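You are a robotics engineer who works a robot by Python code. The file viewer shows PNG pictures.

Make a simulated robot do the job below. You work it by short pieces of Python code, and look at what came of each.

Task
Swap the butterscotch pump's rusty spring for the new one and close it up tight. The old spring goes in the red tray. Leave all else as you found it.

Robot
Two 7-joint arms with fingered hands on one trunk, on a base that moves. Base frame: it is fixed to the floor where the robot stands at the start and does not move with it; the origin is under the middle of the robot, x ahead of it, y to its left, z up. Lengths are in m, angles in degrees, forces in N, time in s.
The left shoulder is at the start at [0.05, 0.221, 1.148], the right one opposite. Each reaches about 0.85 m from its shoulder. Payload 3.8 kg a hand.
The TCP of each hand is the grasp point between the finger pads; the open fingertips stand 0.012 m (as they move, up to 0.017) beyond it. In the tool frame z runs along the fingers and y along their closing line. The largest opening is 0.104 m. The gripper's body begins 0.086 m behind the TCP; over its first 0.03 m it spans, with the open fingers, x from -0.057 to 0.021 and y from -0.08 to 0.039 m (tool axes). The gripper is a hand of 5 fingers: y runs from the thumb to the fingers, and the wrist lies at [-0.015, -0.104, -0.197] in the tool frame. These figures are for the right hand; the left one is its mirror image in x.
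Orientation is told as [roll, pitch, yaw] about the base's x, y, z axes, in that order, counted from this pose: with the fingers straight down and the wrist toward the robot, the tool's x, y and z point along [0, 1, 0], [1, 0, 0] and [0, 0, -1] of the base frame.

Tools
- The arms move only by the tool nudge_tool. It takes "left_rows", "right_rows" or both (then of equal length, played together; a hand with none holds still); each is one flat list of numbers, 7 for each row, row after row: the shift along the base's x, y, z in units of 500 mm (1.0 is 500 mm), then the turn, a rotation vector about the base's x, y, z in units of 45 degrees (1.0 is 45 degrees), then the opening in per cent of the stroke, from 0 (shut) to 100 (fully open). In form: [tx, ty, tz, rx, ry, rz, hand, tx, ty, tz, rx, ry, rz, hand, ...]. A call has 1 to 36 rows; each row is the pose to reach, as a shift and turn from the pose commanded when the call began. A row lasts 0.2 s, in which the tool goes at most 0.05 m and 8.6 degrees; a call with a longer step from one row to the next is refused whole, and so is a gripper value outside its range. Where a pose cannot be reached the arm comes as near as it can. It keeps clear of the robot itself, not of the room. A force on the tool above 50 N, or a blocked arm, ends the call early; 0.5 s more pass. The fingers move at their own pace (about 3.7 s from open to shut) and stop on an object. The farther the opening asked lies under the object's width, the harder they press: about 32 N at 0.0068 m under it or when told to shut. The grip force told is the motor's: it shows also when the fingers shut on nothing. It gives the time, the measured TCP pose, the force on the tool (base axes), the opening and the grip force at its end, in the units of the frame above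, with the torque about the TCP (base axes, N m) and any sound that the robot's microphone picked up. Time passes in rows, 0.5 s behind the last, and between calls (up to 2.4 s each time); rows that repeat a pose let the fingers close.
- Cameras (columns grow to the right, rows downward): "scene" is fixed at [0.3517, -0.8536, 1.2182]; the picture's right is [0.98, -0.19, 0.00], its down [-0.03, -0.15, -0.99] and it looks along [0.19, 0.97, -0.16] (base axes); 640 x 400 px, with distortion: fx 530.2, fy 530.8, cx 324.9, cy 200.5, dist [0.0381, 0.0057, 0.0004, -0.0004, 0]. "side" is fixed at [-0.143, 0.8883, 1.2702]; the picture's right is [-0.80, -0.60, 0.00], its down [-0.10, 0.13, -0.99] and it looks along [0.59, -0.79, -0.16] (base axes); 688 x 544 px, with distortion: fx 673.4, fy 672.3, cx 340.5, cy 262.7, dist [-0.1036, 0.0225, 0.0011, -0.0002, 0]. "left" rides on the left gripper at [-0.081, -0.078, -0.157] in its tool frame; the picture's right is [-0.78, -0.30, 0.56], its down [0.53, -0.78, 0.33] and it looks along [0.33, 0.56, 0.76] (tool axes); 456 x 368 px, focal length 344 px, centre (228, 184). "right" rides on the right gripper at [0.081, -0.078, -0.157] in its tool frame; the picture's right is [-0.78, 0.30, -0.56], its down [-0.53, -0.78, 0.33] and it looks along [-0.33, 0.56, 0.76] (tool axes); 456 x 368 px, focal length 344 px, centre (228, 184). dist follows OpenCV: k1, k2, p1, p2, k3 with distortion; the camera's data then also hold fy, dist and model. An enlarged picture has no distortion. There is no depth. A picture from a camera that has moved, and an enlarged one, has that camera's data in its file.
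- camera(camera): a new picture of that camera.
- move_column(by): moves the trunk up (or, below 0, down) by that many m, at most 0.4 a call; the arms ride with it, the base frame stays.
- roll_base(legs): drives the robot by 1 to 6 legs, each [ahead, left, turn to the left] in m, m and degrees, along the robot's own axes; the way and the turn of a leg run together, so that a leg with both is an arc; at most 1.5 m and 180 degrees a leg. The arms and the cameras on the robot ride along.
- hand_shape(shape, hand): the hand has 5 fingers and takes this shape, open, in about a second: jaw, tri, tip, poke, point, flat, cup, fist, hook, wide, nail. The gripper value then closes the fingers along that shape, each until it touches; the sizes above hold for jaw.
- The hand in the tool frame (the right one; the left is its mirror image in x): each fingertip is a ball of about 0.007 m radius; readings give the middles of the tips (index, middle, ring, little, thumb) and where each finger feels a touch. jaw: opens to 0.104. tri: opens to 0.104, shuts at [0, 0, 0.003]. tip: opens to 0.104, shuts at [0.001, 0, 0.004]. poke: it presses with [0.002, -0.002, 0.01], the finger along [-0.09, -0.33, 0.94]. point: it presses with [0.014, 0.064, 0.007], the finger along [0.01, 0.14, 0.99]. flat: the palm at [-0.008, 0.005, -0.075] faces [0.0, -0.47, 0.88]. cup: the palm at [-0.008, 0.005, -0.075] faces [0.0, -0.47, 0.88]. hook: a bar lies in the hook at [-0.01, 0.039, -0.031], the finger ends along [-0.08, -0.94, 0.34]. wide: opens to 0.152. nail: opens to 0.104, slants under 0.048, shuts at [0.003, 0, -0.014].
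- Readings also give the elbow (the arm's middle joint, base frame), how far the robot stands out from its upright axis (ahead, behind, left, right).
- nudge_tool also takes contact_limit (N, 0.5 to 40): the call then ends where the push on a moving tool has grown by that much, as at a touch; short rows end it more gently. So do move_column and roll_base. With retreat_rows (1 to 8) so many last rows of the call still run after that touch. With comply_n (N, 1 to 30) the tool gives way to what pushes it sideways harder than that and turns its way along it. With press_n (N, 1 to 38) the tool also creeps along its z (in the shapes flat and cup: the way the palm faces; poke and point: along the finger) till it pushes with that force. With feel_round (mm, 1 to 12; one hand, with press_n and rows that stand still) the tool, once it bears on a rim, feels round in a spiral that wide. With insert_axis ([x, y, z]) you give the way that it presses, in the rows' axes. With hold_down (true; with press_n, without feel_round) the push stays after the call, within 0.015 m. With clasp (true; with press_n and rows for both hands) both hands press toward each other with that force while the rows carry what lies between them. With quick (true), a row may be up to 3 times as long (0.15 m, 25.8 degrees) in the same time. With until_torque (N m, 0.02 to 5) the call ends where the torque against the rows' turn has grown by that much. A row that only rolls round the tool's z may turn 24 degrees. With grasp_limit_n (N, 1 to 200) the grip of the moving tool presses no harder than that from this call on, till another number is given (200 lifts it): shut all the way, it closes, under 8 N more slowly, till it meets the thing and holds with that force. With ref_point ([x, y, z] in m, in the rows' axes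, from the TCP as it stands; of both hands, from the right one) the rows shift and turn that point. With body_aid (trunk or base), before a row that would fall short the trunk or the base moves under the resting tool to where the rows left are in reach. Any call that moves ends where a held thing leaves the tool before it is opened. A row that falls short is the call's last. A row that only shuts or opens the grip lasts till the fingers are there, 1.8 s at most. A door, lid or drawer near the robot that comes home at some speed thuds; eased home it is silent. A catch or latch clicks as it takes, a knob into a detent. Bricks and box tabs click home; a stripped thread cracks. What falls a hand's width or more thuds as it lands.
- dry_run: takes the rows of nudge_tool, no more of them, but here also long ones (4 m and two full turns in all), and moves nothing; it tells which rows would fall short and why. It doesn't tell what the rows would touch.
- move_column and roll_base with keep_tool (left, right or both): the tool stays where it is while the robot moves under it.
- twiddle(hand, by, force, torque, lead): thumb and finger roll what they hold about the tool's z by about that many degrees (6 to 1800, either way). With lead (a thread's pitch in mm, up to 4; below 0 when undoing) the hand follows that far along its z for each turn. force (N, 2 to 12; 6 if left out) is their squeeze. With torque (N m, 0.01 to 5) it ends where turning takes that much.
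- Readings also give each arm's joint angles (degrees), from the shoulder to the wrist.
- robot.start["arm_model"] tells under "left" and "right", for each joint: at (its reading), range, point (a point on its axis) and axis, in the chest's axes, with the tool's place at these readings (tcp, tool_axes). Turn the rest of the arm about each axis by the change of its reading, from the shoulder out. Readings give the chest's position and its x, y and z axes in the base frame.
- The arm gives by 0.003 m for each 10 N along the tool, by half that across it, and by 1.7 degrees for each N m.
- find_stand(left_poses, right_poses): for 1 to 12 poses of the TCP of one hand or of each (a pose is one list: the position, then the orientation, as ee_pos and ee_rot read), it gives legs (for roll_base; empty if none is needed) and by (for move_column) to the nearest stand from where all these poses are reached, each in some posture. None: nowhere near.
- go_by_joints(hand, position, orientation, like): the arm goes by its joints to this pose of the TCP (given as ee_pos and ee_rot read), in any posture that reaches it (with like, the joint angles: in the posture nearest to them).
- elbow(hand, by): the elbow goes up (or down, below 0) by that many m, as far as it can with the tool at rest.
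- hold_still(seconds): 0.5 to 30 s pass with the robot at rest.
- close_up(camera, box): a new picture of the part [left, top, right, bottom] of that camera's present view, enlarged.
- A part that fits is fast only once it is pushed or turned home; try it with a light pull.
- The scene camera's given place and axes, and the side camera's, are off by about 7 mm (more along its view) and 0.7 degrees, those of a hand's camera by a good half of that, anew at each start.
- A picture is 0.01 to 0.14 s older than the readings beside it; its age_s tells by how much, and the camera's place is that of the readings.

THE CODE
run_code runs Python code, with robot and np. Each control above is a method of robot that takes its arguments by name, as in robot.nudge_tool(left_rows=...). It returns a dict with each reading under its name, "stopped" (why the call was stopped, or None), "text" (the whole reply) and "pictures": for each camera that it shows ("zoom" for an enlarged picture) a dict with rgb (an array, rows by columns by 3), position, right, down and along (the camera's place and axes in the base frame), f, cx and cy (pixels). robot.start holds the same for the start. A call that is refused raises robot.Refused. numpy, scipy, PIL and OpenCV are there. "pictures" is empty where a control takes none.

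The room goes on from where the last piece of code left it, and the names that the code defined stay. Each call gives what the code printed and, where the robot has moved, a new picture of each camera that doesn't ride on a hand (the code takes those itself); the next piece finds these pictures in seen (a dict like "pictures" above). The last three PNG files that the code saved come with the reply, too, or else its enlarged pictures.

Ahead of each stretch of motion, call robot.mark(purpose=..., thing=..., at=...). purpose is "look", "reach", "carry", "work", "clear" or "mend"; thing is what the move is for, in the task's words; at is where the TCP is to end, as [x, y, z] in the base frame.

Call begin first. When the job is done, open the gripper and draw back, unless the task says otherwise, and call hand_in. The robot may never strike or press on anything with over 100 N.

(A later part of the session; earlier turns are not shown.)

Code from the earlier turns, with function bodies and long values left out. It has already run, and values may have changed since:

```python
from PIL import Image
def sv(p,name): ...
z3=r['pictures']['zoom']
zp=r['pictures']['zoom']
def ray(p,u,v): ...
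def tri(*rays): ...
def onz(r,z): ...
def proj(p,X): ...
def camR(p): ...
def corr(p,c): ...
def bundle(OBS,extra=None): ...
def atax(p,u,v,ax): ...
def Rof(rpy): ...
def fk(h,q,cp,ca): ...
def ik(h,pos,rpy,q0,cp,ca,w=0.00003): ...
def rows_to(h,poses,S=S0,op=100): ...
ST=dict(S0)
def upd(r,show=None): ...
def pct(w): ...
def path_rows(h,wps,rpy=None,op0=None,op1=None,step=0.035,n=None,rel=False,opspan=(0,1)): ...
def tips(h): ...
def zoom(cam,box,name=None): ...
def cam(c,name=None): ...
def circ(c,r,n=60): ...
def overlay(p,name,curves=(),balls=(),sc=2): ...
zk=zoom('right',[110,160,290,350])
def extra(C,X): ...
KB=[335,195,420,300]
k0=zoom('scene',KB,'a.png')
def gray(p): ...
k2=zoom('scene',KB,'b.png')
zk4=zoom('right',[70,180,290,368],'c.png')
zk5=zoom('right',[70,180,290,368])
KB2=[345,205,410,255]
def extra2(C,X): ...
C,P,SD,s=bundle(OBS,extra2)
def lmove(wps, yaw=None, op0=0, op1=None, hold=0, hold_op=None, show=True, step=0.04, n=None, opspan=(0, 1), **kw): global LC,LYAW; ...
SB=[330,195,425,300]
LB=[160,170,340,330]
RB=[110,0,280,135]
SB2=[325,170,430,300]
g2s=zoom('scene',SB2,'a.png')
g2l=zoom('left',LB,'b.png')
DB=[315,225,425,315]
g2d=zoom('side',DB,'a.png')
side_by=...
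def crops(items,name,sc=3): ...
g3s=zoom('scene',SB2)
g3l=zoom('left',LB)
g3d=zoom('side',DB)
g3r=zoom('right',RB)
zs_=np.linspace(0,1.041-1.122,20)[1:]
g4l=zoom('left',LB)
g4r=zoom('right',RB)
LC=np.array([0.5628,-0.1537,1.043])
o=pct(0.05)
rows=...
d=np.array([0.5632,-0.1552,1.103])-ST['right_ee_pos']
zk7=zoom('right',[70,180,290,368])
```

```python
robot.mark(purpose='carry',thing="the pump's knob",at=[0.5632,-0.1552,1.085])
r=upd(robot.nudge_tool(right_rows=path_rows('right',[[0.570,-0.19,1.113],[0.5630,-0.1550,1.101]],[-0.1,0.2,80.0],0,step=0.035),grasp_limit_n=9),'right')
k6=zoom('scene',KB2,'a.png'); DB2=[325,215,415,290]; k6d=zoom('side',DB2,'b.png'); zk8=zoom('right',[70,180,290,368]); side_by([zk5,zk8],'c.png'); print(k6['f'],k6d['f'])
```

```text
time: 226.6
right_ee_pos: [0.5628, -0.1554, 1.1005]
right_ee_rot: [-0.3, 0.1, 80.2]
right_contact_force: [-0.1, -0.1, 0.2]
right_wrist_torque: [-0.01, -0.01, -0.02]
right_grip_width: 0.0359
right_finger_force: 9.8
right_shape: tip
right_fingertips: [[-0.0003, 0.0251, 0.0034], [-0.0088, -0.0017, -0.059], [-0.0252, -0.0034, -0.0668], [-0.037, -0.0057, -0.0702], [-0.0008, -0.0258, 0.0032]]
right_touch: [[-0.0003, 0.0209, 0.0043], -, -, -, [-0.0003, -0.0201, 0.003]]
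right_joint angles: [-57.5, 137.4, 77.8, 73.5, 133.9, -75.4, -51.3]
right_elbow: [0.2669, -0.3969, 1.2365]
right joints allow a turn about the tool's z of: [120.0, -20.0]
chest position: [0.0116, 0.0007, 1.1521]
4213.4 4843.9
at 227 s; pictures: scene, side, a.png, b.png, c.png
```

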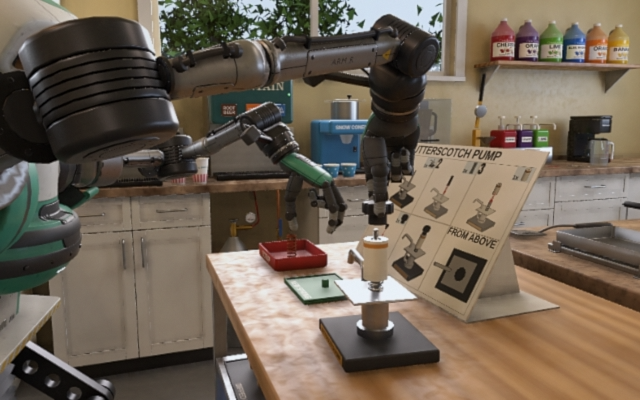

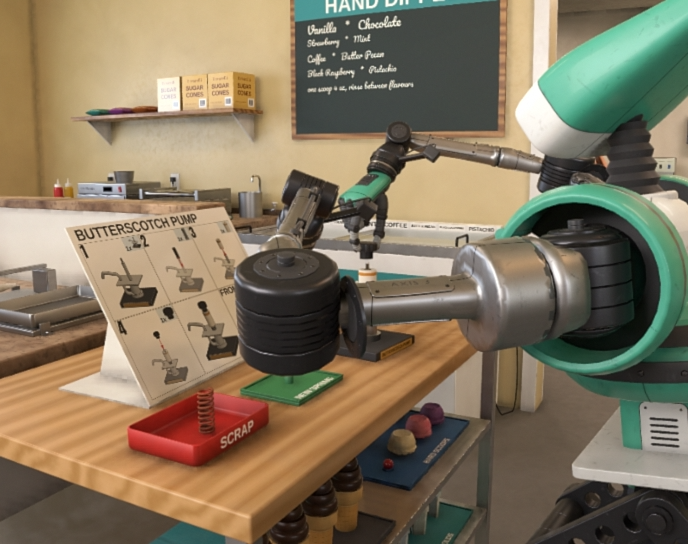

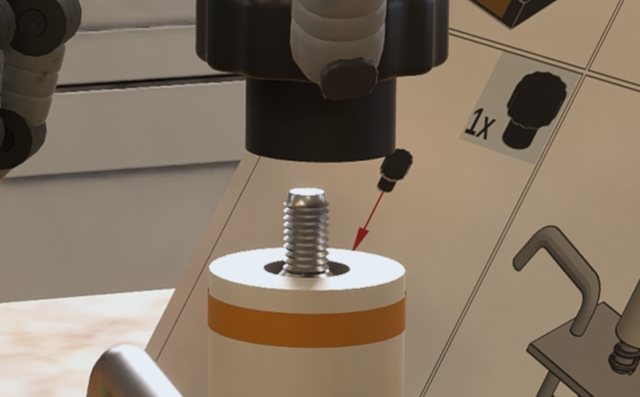

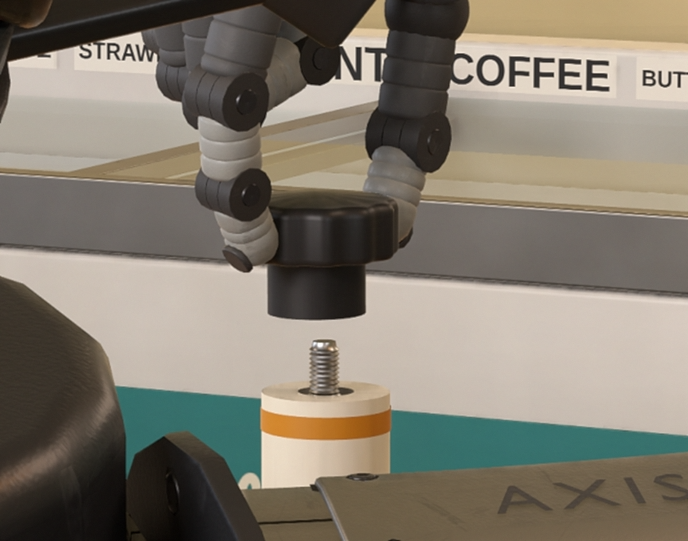

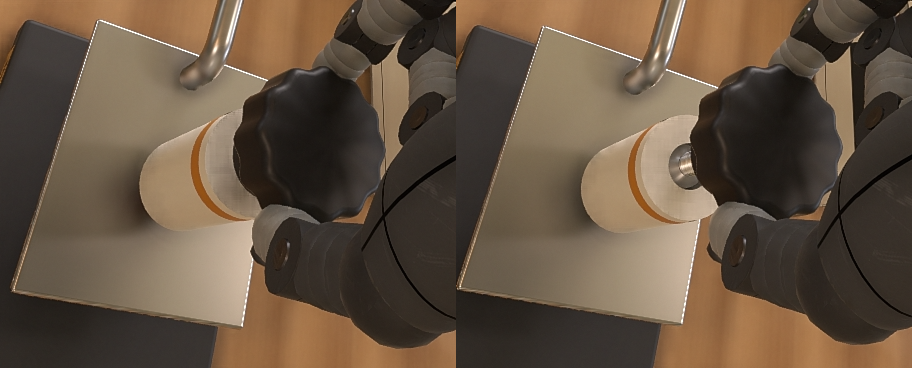

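```python
rows=[]
for k,z in [(0.6,-0.001),(1,-0.0025),(1,-0.005),(1,-0.008),(1,-0.011),(1,-0.013),(1,-0.015),(1,-0.0165),(1,-0.018),(1,-0.0195)]:
    rows+=[-0.0024*k/0.5,0.0002*k/0.5,z/0.5,0,0,0,0]
r=upd(robot.nudge_tool(right_rows=rows,contact_limit=3,grasp_limit_n=9),'right')
k7=zoom('scene',KB2,'a.png'); k7d=zoom('side',DB2,'b.png'); zk9=zoom('right',[70,180,290,368]); k7w=zoom('scene',KB)
crops([(k,(240,55,390,215)) for k in (k0,k2,k7w)],'c.png')
```

```text
time: 228.8
right_ee_pos: [0.5615, -0.1553, 1.0839]
right_ee_rot: [-0.3, 0.0, 80.3]
right_contact_force: [0.0, -0.8, 2.1]
right_wrist_torque: [-0.01, 0.0, 0.04]
right_grip_width: 0.036
right_finger_force: 8.7
right_shape: tip
right_fingertips: [[-0.0003, 0.0251, 0.0034], [-0.0088, -0.0017, -0.059], [-0.0252, -0.0034, -0.0668], [-0.037, -0.0057, -0.0702], [-0.0008, -0.0258, 0.0032]]
right_touch: [[-0.0014, 0.0204, 0.0038], -, -, -, [-0.0002, -0.0208, 0.004]]
right_joint angles: [-56.7, 136.4, 74.1, 76.0, 135.5, -72.2, -52.6]
right_elbow: [0.2644, -0.4012, 1.2384]
right joints allow a turn about the tool's z of: [120.0, -20.0]
chest position: [0.0112, 0.0005, 1.1524]
at 229 s; pictures: scene, side, a.png, b.png, c.png
```

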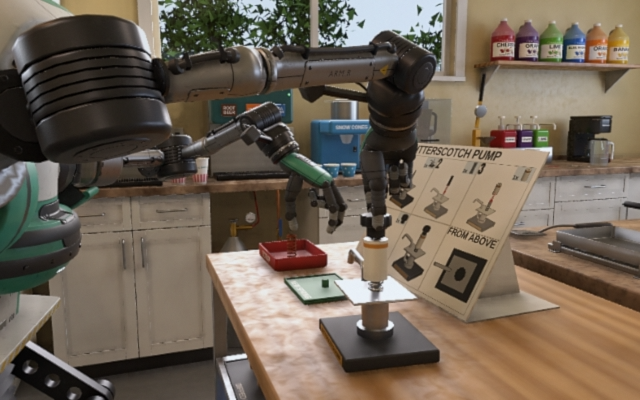

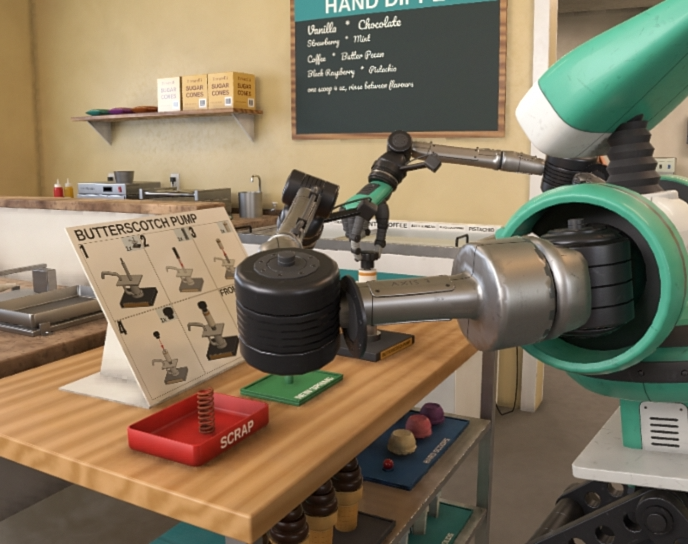

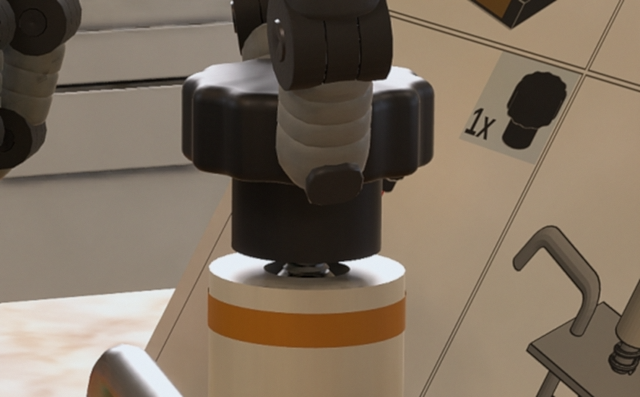

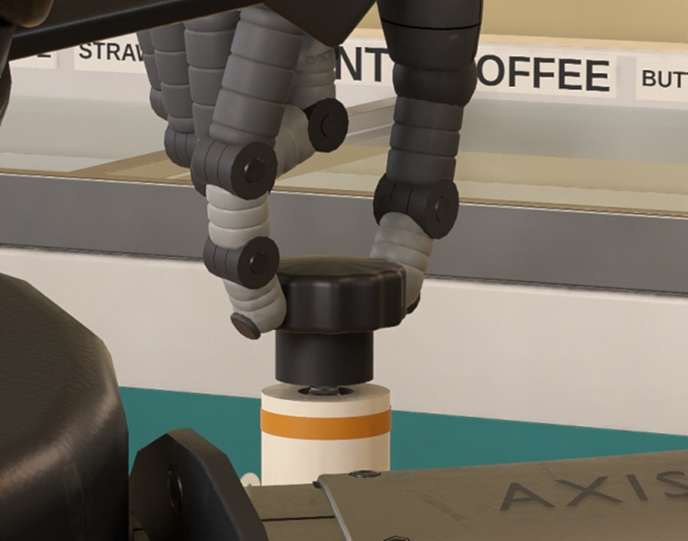

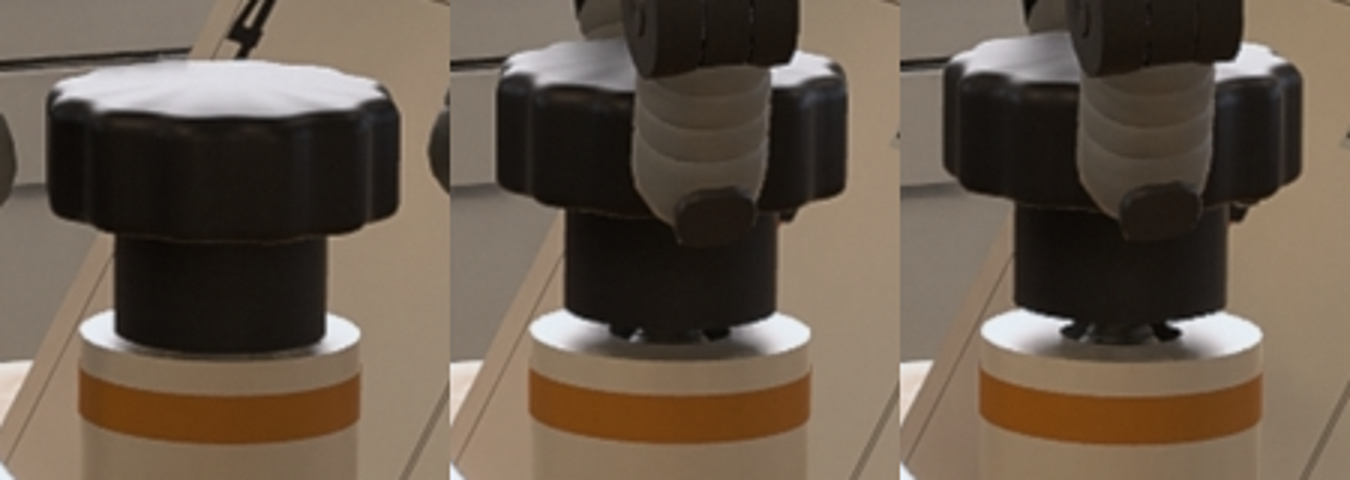

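```python
robot.mark(purpose='work',thing="the pump's knob",at=[0.562,-0.155,1.080])
r=upd(robot.twiddle(hand='right',by=1200,force=9,lead=1.25,torque=0.2),'right'); print(r['stopped'])
k8=zoom('scene',KB,'a.png'); crops([(k,(240,55,390,215)) for k in (k0,k7w,k8)],'b.png'); k8d=zoom('side',DB2); zk10=zoom('right',[70,180,290,368]); side_by([k8d,zk10],'c.png')
for k in (k0,k7w,k8): print(gray(k)[150:175,335:342].mean(1).round(0).astype(int))
```

```text
time: 292.9
right_ee_pos: [0.5598, -0.153, 1.0787]
right_ee_rot: [-0.2, 0.1, 49.2]
right_contact_force: [-0.8, -0.8, -0.9]
right_mean force: [-0.42, 0.82, -0.09]
right_wrist_torque: [-0.04, -0.02, 0.02]
right_grip_width: 0.0497
right_finger_force: 0.0
right_shape: tip
right_fingertips: [[-0.0003, 0.0321, 0.0041], [-0.0095, -0.004, -0.0479], [-0.024, -0.0079, -0.0573], [-0.0355, -0.0083, -0.0617], [0.0, -0.0332, 0.0034]]
right_joint angles: [-45.3, 131.1, 62.6, 92.8, 120.9, -54.5, -13.2]
right_elbow: [0.2261, -0.4231, 1.2625]
chest position: [0.0115, 0.0006, 1.1523]
fingers rolled: 903.0
strokes: 27
stopped: the twist at the wrist rose to the torque asked for
the twist at the wrist rose to the torque asked for
[24 24 23 24 24 24 24 24 25 24 24 24 23 23 23 23 23 23 23 22 26 50 64 60
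 83]
[ 26  26  26  26  27  27  27  28  28  26  73 177 232 227 222 215 202 187
 170 151 132 112  98  92  91]
[24 24 24 24 25 24 25 24 25 24 25 25 25 24 24 24 24 24 24 23 27 49 65 60
 66]
at 293 s; pictures: scene, side, a.png, b.png, c.png
```

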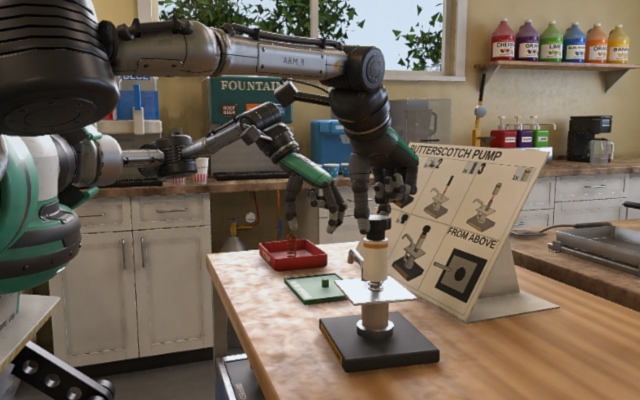

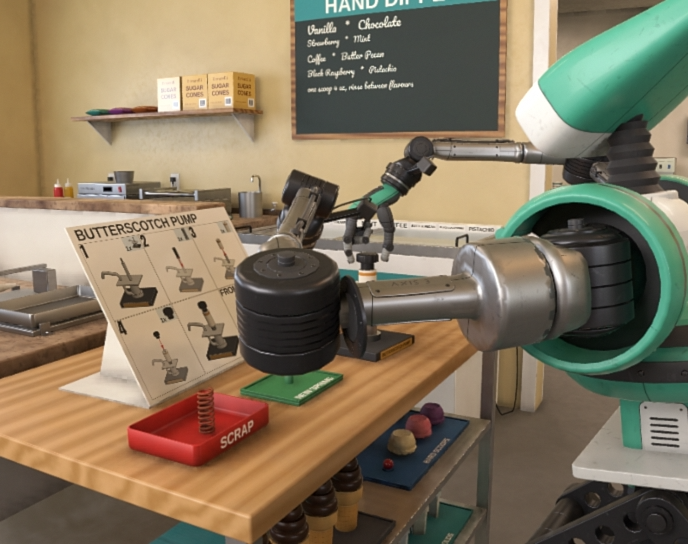

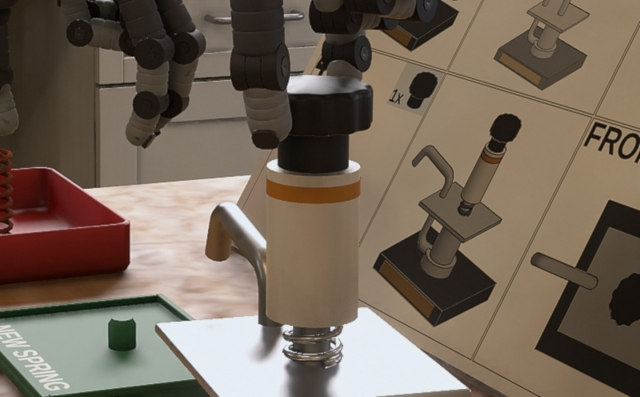

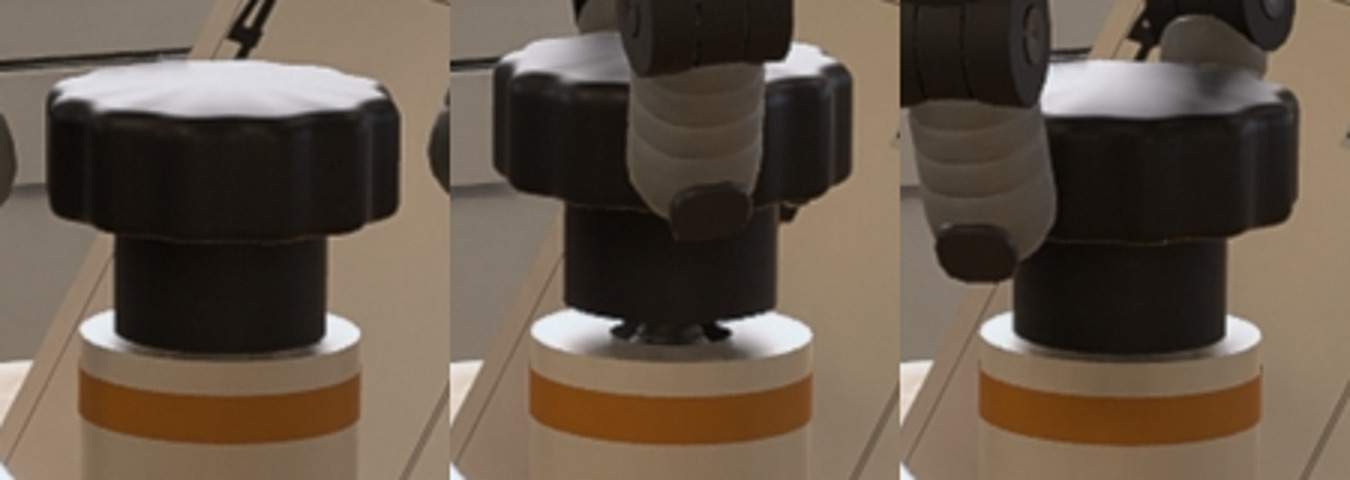

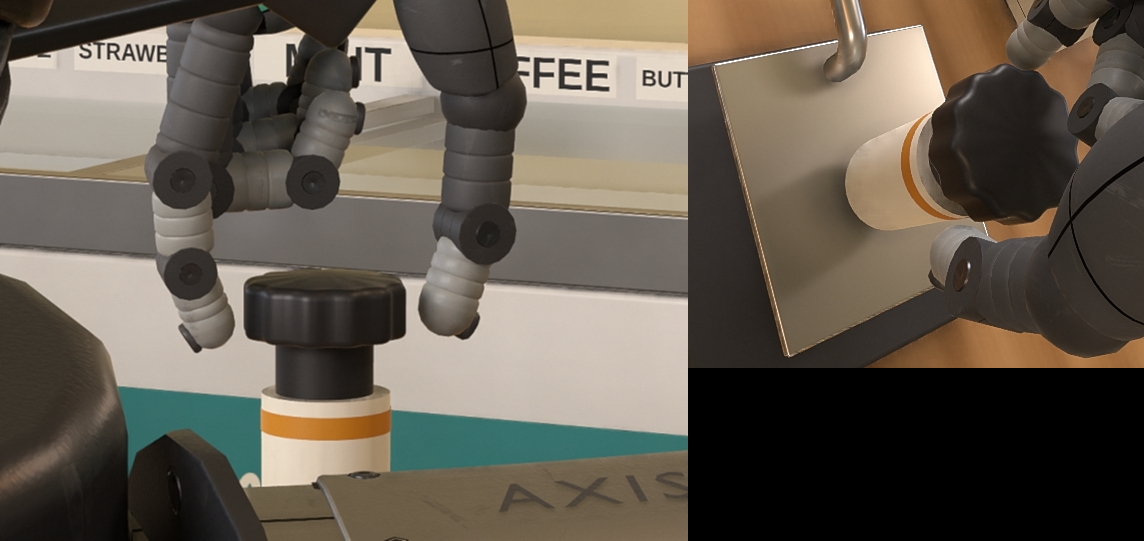

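```python
import cv2
def ortho(p,c,z,half=0.028,N=560):
    g=np.linspace(-half,half,N); X,Y=np.meshgrid(g,-g)
    Q=np.stack([c[0]+X,c[1]+Y,np.full_like(X,z)],-1)-p['position']; zz=Q@p['along']
    u=p['cx']+p['f']*(Q@p['right'])/zz; v=p['cy']+p['f']*(Q@p['down'])/zz
    im=cv2.remap(np.asarray(p['rgb']).astype(np.uint8),u.astype(np.float32),v.astype(np.float32),cv2.INTER_CUBIC)
    return (255*(im/255.)**0.6).astype(np.uint8)
oa=ortho(corr(zk,C['right']),[0.5629,-0.1554],1.0825); ob=ortho(corr(zk10,C['right']),[0.5629,-0.1554],1.0825)
Image.fromarray(np.hstack([oa,ob])).save('a.png')
ks=[zoom('scene',KB) for i in range(4)]; km={'rgb':np.mean([k['rgb'] for k in ks],0)}
im=np.vstack([np.asarray(k['rgb'])[68:142,285:385] for k in (k0,km)]); im=(255*(im/255.)**0.5).astype(np.uint8)
Image.fromarray(im).resize((700,1036),Image.BICUBIC).save('b.png')
for k in (k0,km): print(gray(k)[70:82,312:322].mean(1).round(0).astype(int), gray(k)[166:180,300:330].mean(1).round(0).astype(int))
```

```text
[110 103  99  94 107 191 227 221 222 221 221 222] [ 19  19  19  19  19  17  26  47  48  78 103 100 100 100]
[112 105 101  96  92 143 197 196 195 193 192 192] [18 18 18 18 18 16 22 42 45 52 89 94 93 93]
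at 293 s; pictures: a.png, b.png
```

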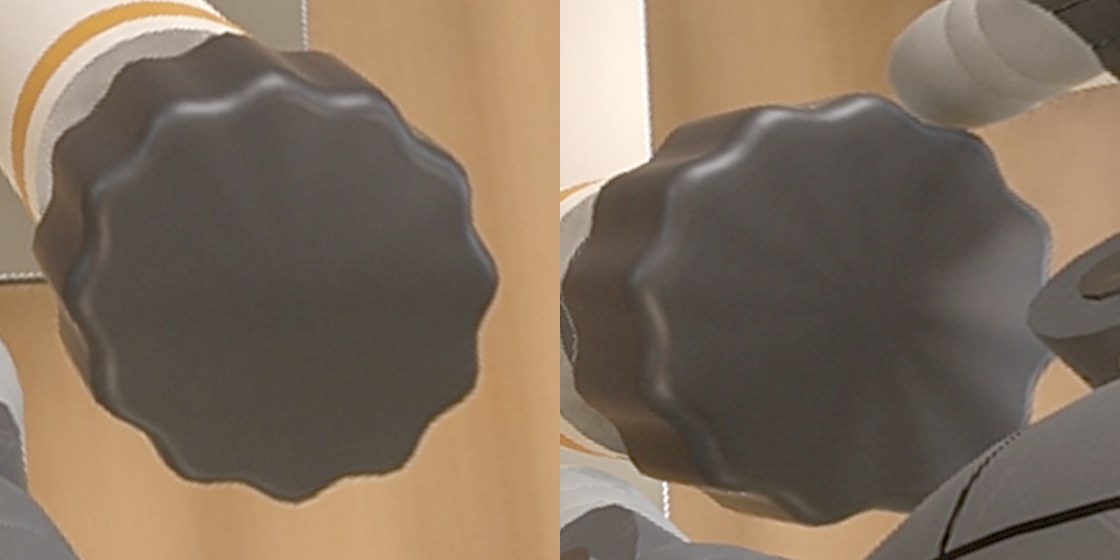

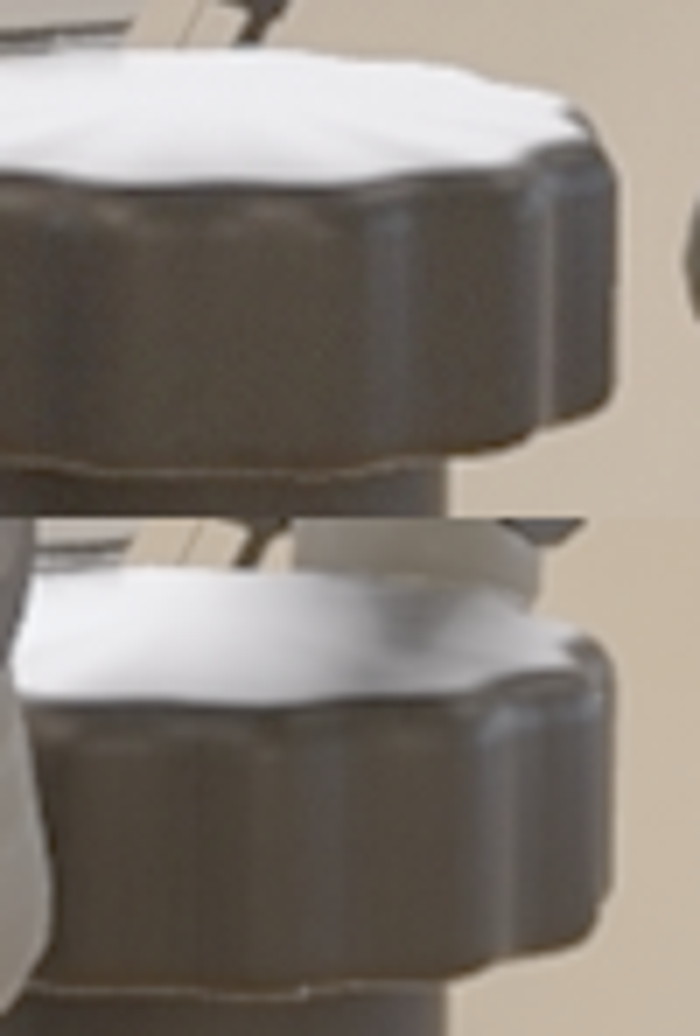

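```python
robot.mark(purpose='work',thing="the pump's knob (light pull to check it)",at=[0.562,-0.155,1.081])
a=[0.0018/0.5,-0.0016/0.5,0.0008/0.5,0,0,0]
r=upd(robot.nudge_tool(right_rows=a+[pct(0.046)]+a+[0],grasp_limit_n=9),'right')
r=upd(robot.nudge_tool(right_rows=sum([[0,0,z/0.5,0,0,0,0] for z in (0.0005,0.001,0.0015,0.002)],[]),contact_limit=4,grasp_limit_n=9),'right')
k9=zoom('scene',KB,'a.png')
for k in (k0,km,k9): print(gray(k)[166:180,300:330].mean(1).round(0).astype(int))
```

```text
time: 294.4
right_ee_pos: [0.5617, -0.154, 1.08]
right_ee_rot: [-0.1, 0.1, 49.0]
right_contact_force: [1.5, -0.2, 0.1]
right_wrist_torque: [0.02, -0.03, -0.03]
right_grip_width: 0.0372
right_finger_force: 9.4
right_shape: tip
right_fingertips: [[-0.0007, 0.0252, 0.0042], [-0.0088, -0.0043, -0.0541], [-0.0249, -0.0067, -0.0614], [-0.0363, -0.008, -0.0667], [-0.0003, -0.0256, 0.0025]]
right_touch: [[0.0007, 0.021, 0.004], -, -, -, [-0.0014, -0.0208, 0.0035]]
right_joint angles: [-45.4, 131.2, 62.7, 92.4, 121.0, -54.6, -13.5]
right_elbow: [0.2269, -0.421, 1.2612]
right joints allow a turn about the tool's z of: [90.0, -50.0]
chest position: [0.0118, 0.0007, 1.1523]
time: 295.3
right_ee_pos: [0.5625, -0.1546, 1.08]
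right_ee_rot: [0.0, 0.2, 49.0]
right_contact_force: [-0.4, 0.4, -2.7]
right_wrist_torque: [0.0, 0.06, -0.05]
right_grip_width: 0.0366
right_finger_force: 9.3
right_shape: tip
right_fingertips: [[-0.0007, 0.0252, 0.0042], [-0.0085, -0.0035, -0.058], [-0.0251, -0.0051, -0.0649], [-0.0368, -0.0055, -0.0701], [0.0009, -0.0273, 0.0029]]
right_touch: [[0.0013, 0.0208, 0.0044], -, -, -, [-0.0006, -0.0226, 0.0027]]
right_joint angles: [-45.4, 131.4, 62.7, 92.2, 121.1, -54.8, -13.5]
right_elbow: [0.2292, -0.4215, 1.2621]
right joints allow a turn about the tool's z of: [90.0, -50.0]
chest position: [0.0116, 0.0005, 1.1523]
[ 19  19  19  19  19  17  26  47  48  78 103 100 100 100]
[18 18 18 18 18 16 22 42 45 52 89 94 93 93]
[ 19  19  19  19  19  17  19  40  54  53  87 107 105 105]
at 295 s; pictures: scene, side, a.png
```

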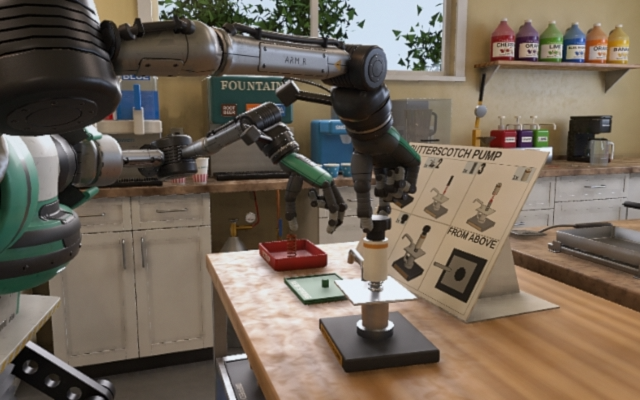

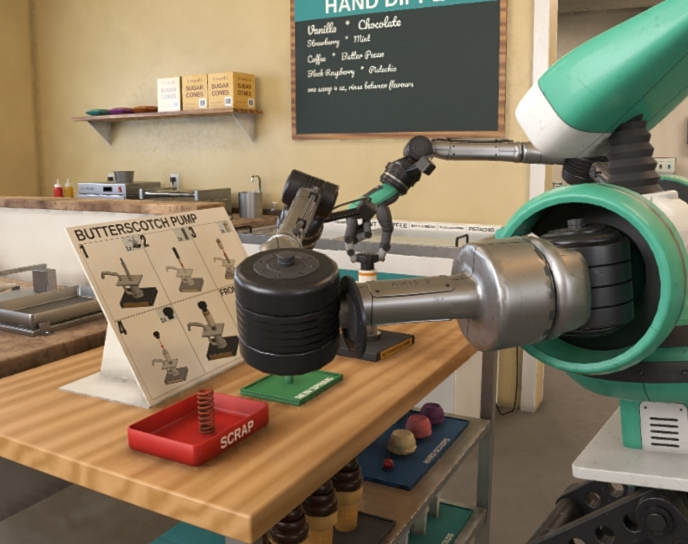

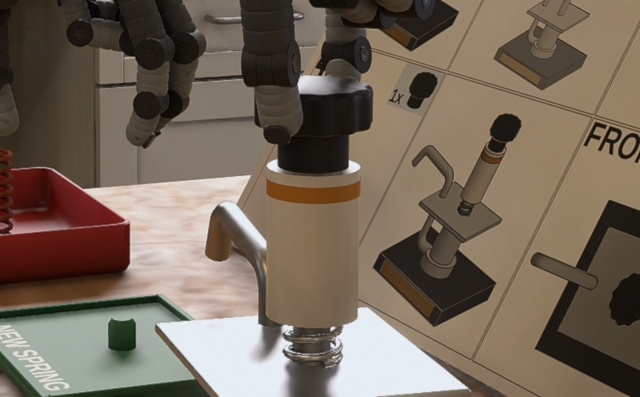

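```python
robot.mark(purpose='clear',thing="the pump's knob",at=[0.46,-0.31,1.16])
rows=[0,0,0,0,0,0,pct(0.058), 0,0,0.006/0.5,0,0,0,pct(0.063), 0,0,0.022/0.5,0,0,0,pct(0.068), 0,0,0.042/0.5,0,0,0,pct(0.073)]
for i,(t,z) in enumerate([(0.1,0.058),(0.28,0.069),(0.5,0.076),(0.72,0.079),(0.9,0.08),(1,0.08)]):
    rows+=[-0.102*t/0.5,-0.155*t/0.5,z/0.5,0,0,-30*t/45,pct(0.079+0.005*i)]
print(robot.dry_run(right_rows=rows)['text'])
r=upd(robot.nudge_tool(right_rows=rows),'both')
f3=zoom('scene',[300,200,460,380]); side_by([z3,f3],'a.png'); fp=zoom('scene',[330,205,420,310]); side_by([zp,fp],'b.png'); zoom('side',[110,350,350,480],'c.png');
```

```text
every row is in reach
right fingertips at the last pose, as now bent (base frame): [[0.483, -0.302, 1.158], [0.46, -0.319, 1.22], [0.463, -0.335, 1.227], [0.466, -0.347, 1.232], [0.434, -0.318, 1.159]]
time: 298.8
left_ee_pos: [0.5197, 0.1185, 1.0207]
left_ee_rot: [0.3, 0.1, -25.2]
left_contact_force: [0.0, -0.4, 0.8]
left_wrist_torque: [-0.04, 0.0, 0.02]
left_grip_width: 0.0575
left_finger_force: 0.1
left_shape: tri
left_fingertips: [[-0.0087, 0.036, 0.0038], [0.0088, 0.0362, 0.004], [0.025, -0.0067, -0.0556], [0.0368, -0.0079, -0.0628], [0.0001, -0.0358, 0.0027]]
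left_joint angles: [91.1, 52.6, -69.7, 113.5, 70.8, -74.7, 35.0]
left_elbow: [0.2529, 0.4382, 1.1335]
right_ee_pos: [0.4608, -0.3112, 1.161]
right_ee_rot: [0.0, 0.2, 18.9]
right_contact_force: [-0.1, -0.8, -0.3]
right_wrist_torque: [0.01, 0.01, 0.02]
right_grip_width: 0.0981
right_finger_force: 0.2
right_shape: tip
right_fingertips: [[0.0001, 0.0568, 0.0031], [-0.0096, -0.0043, -0.0469], [-0.0248, -0.0074, -0.0554], [-0.0359, -0.0072, -0.0617], [-0.0003, -0.0583, 0.0011]]
right_joint angles: [-16.4, 103.0, 54.9, 110.0, 104.1, -77.0, 13.7]
right_elbow: [0.1035, -0.4999, 1.2197]
right joints allow a turn about the tool's z of: [130.0, -110.0]
chest position: [0.0114, 0.0005, 1.1523]
at 300 s; pictures: scene, side, a.png, b.png, c.png
```

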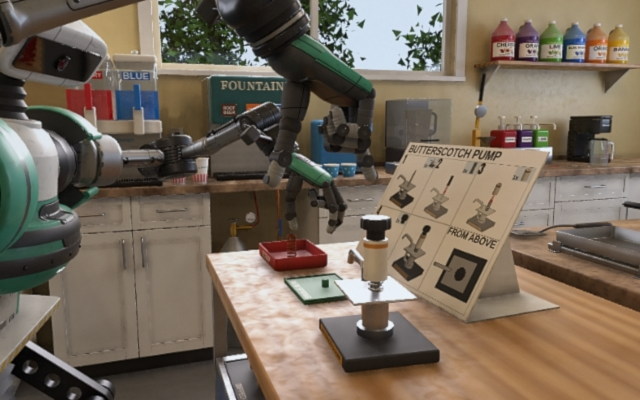

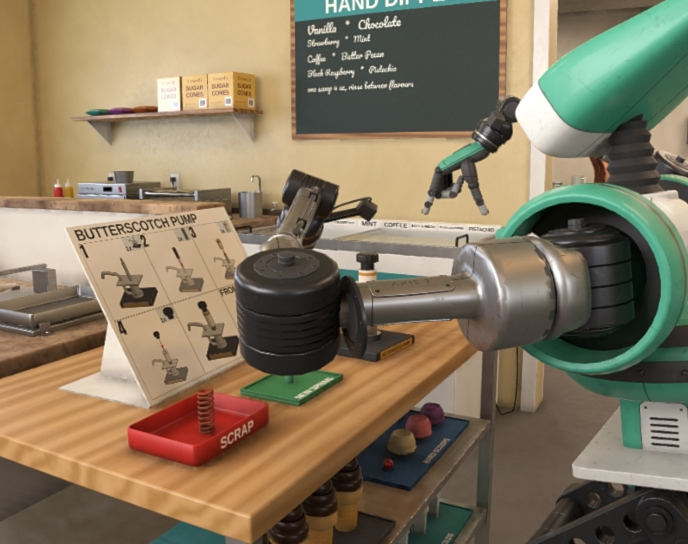

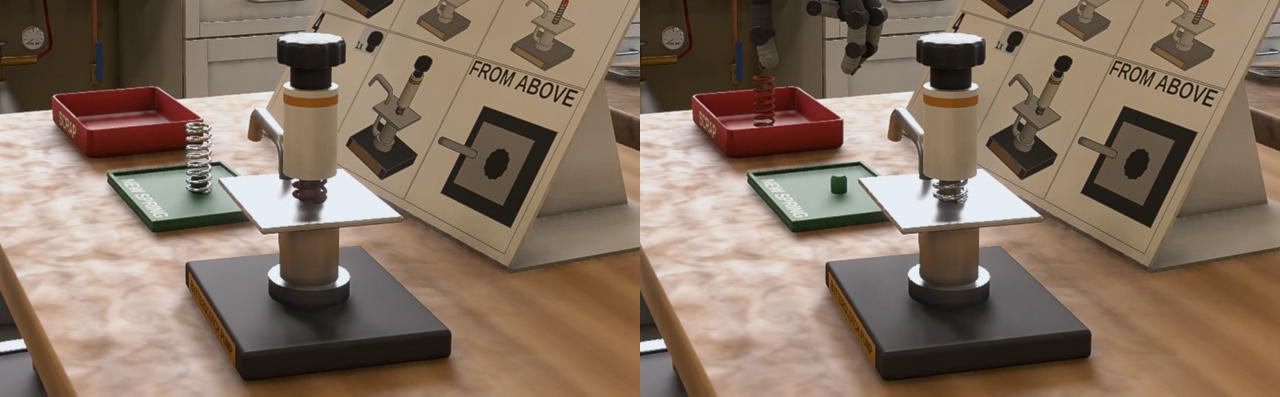

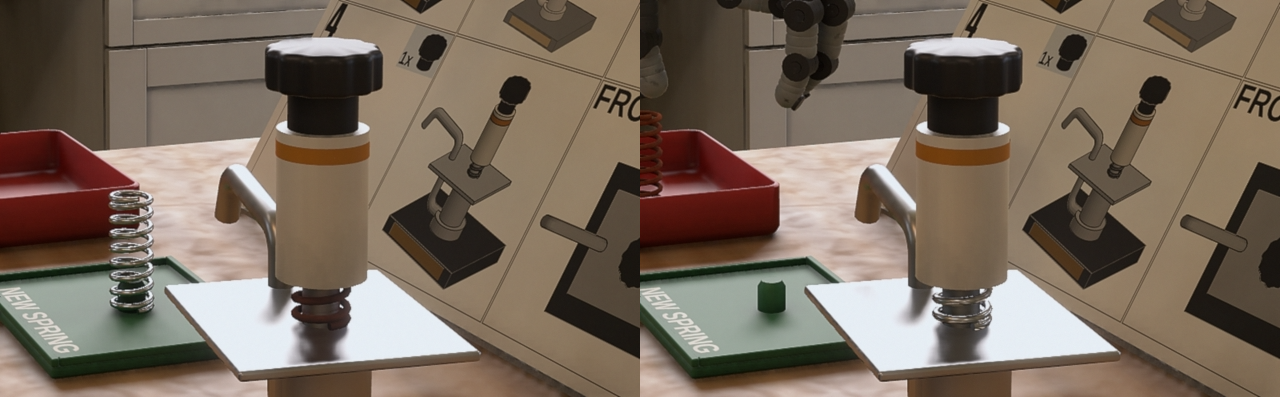

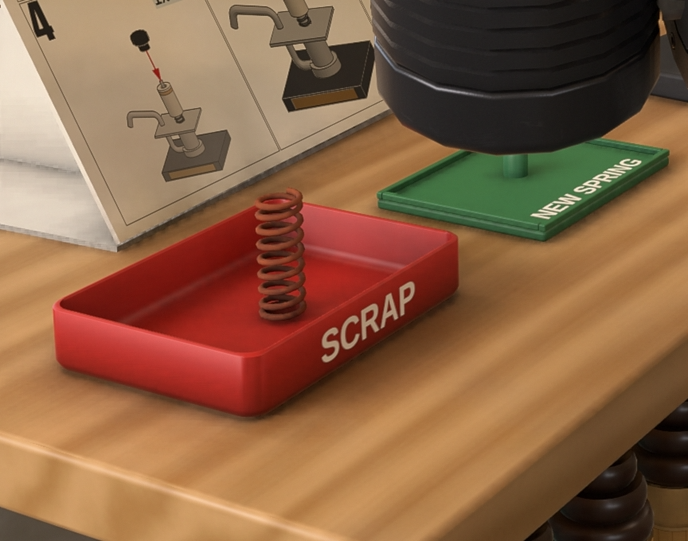

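Request:
hand_in()

```text
Handed in.
```

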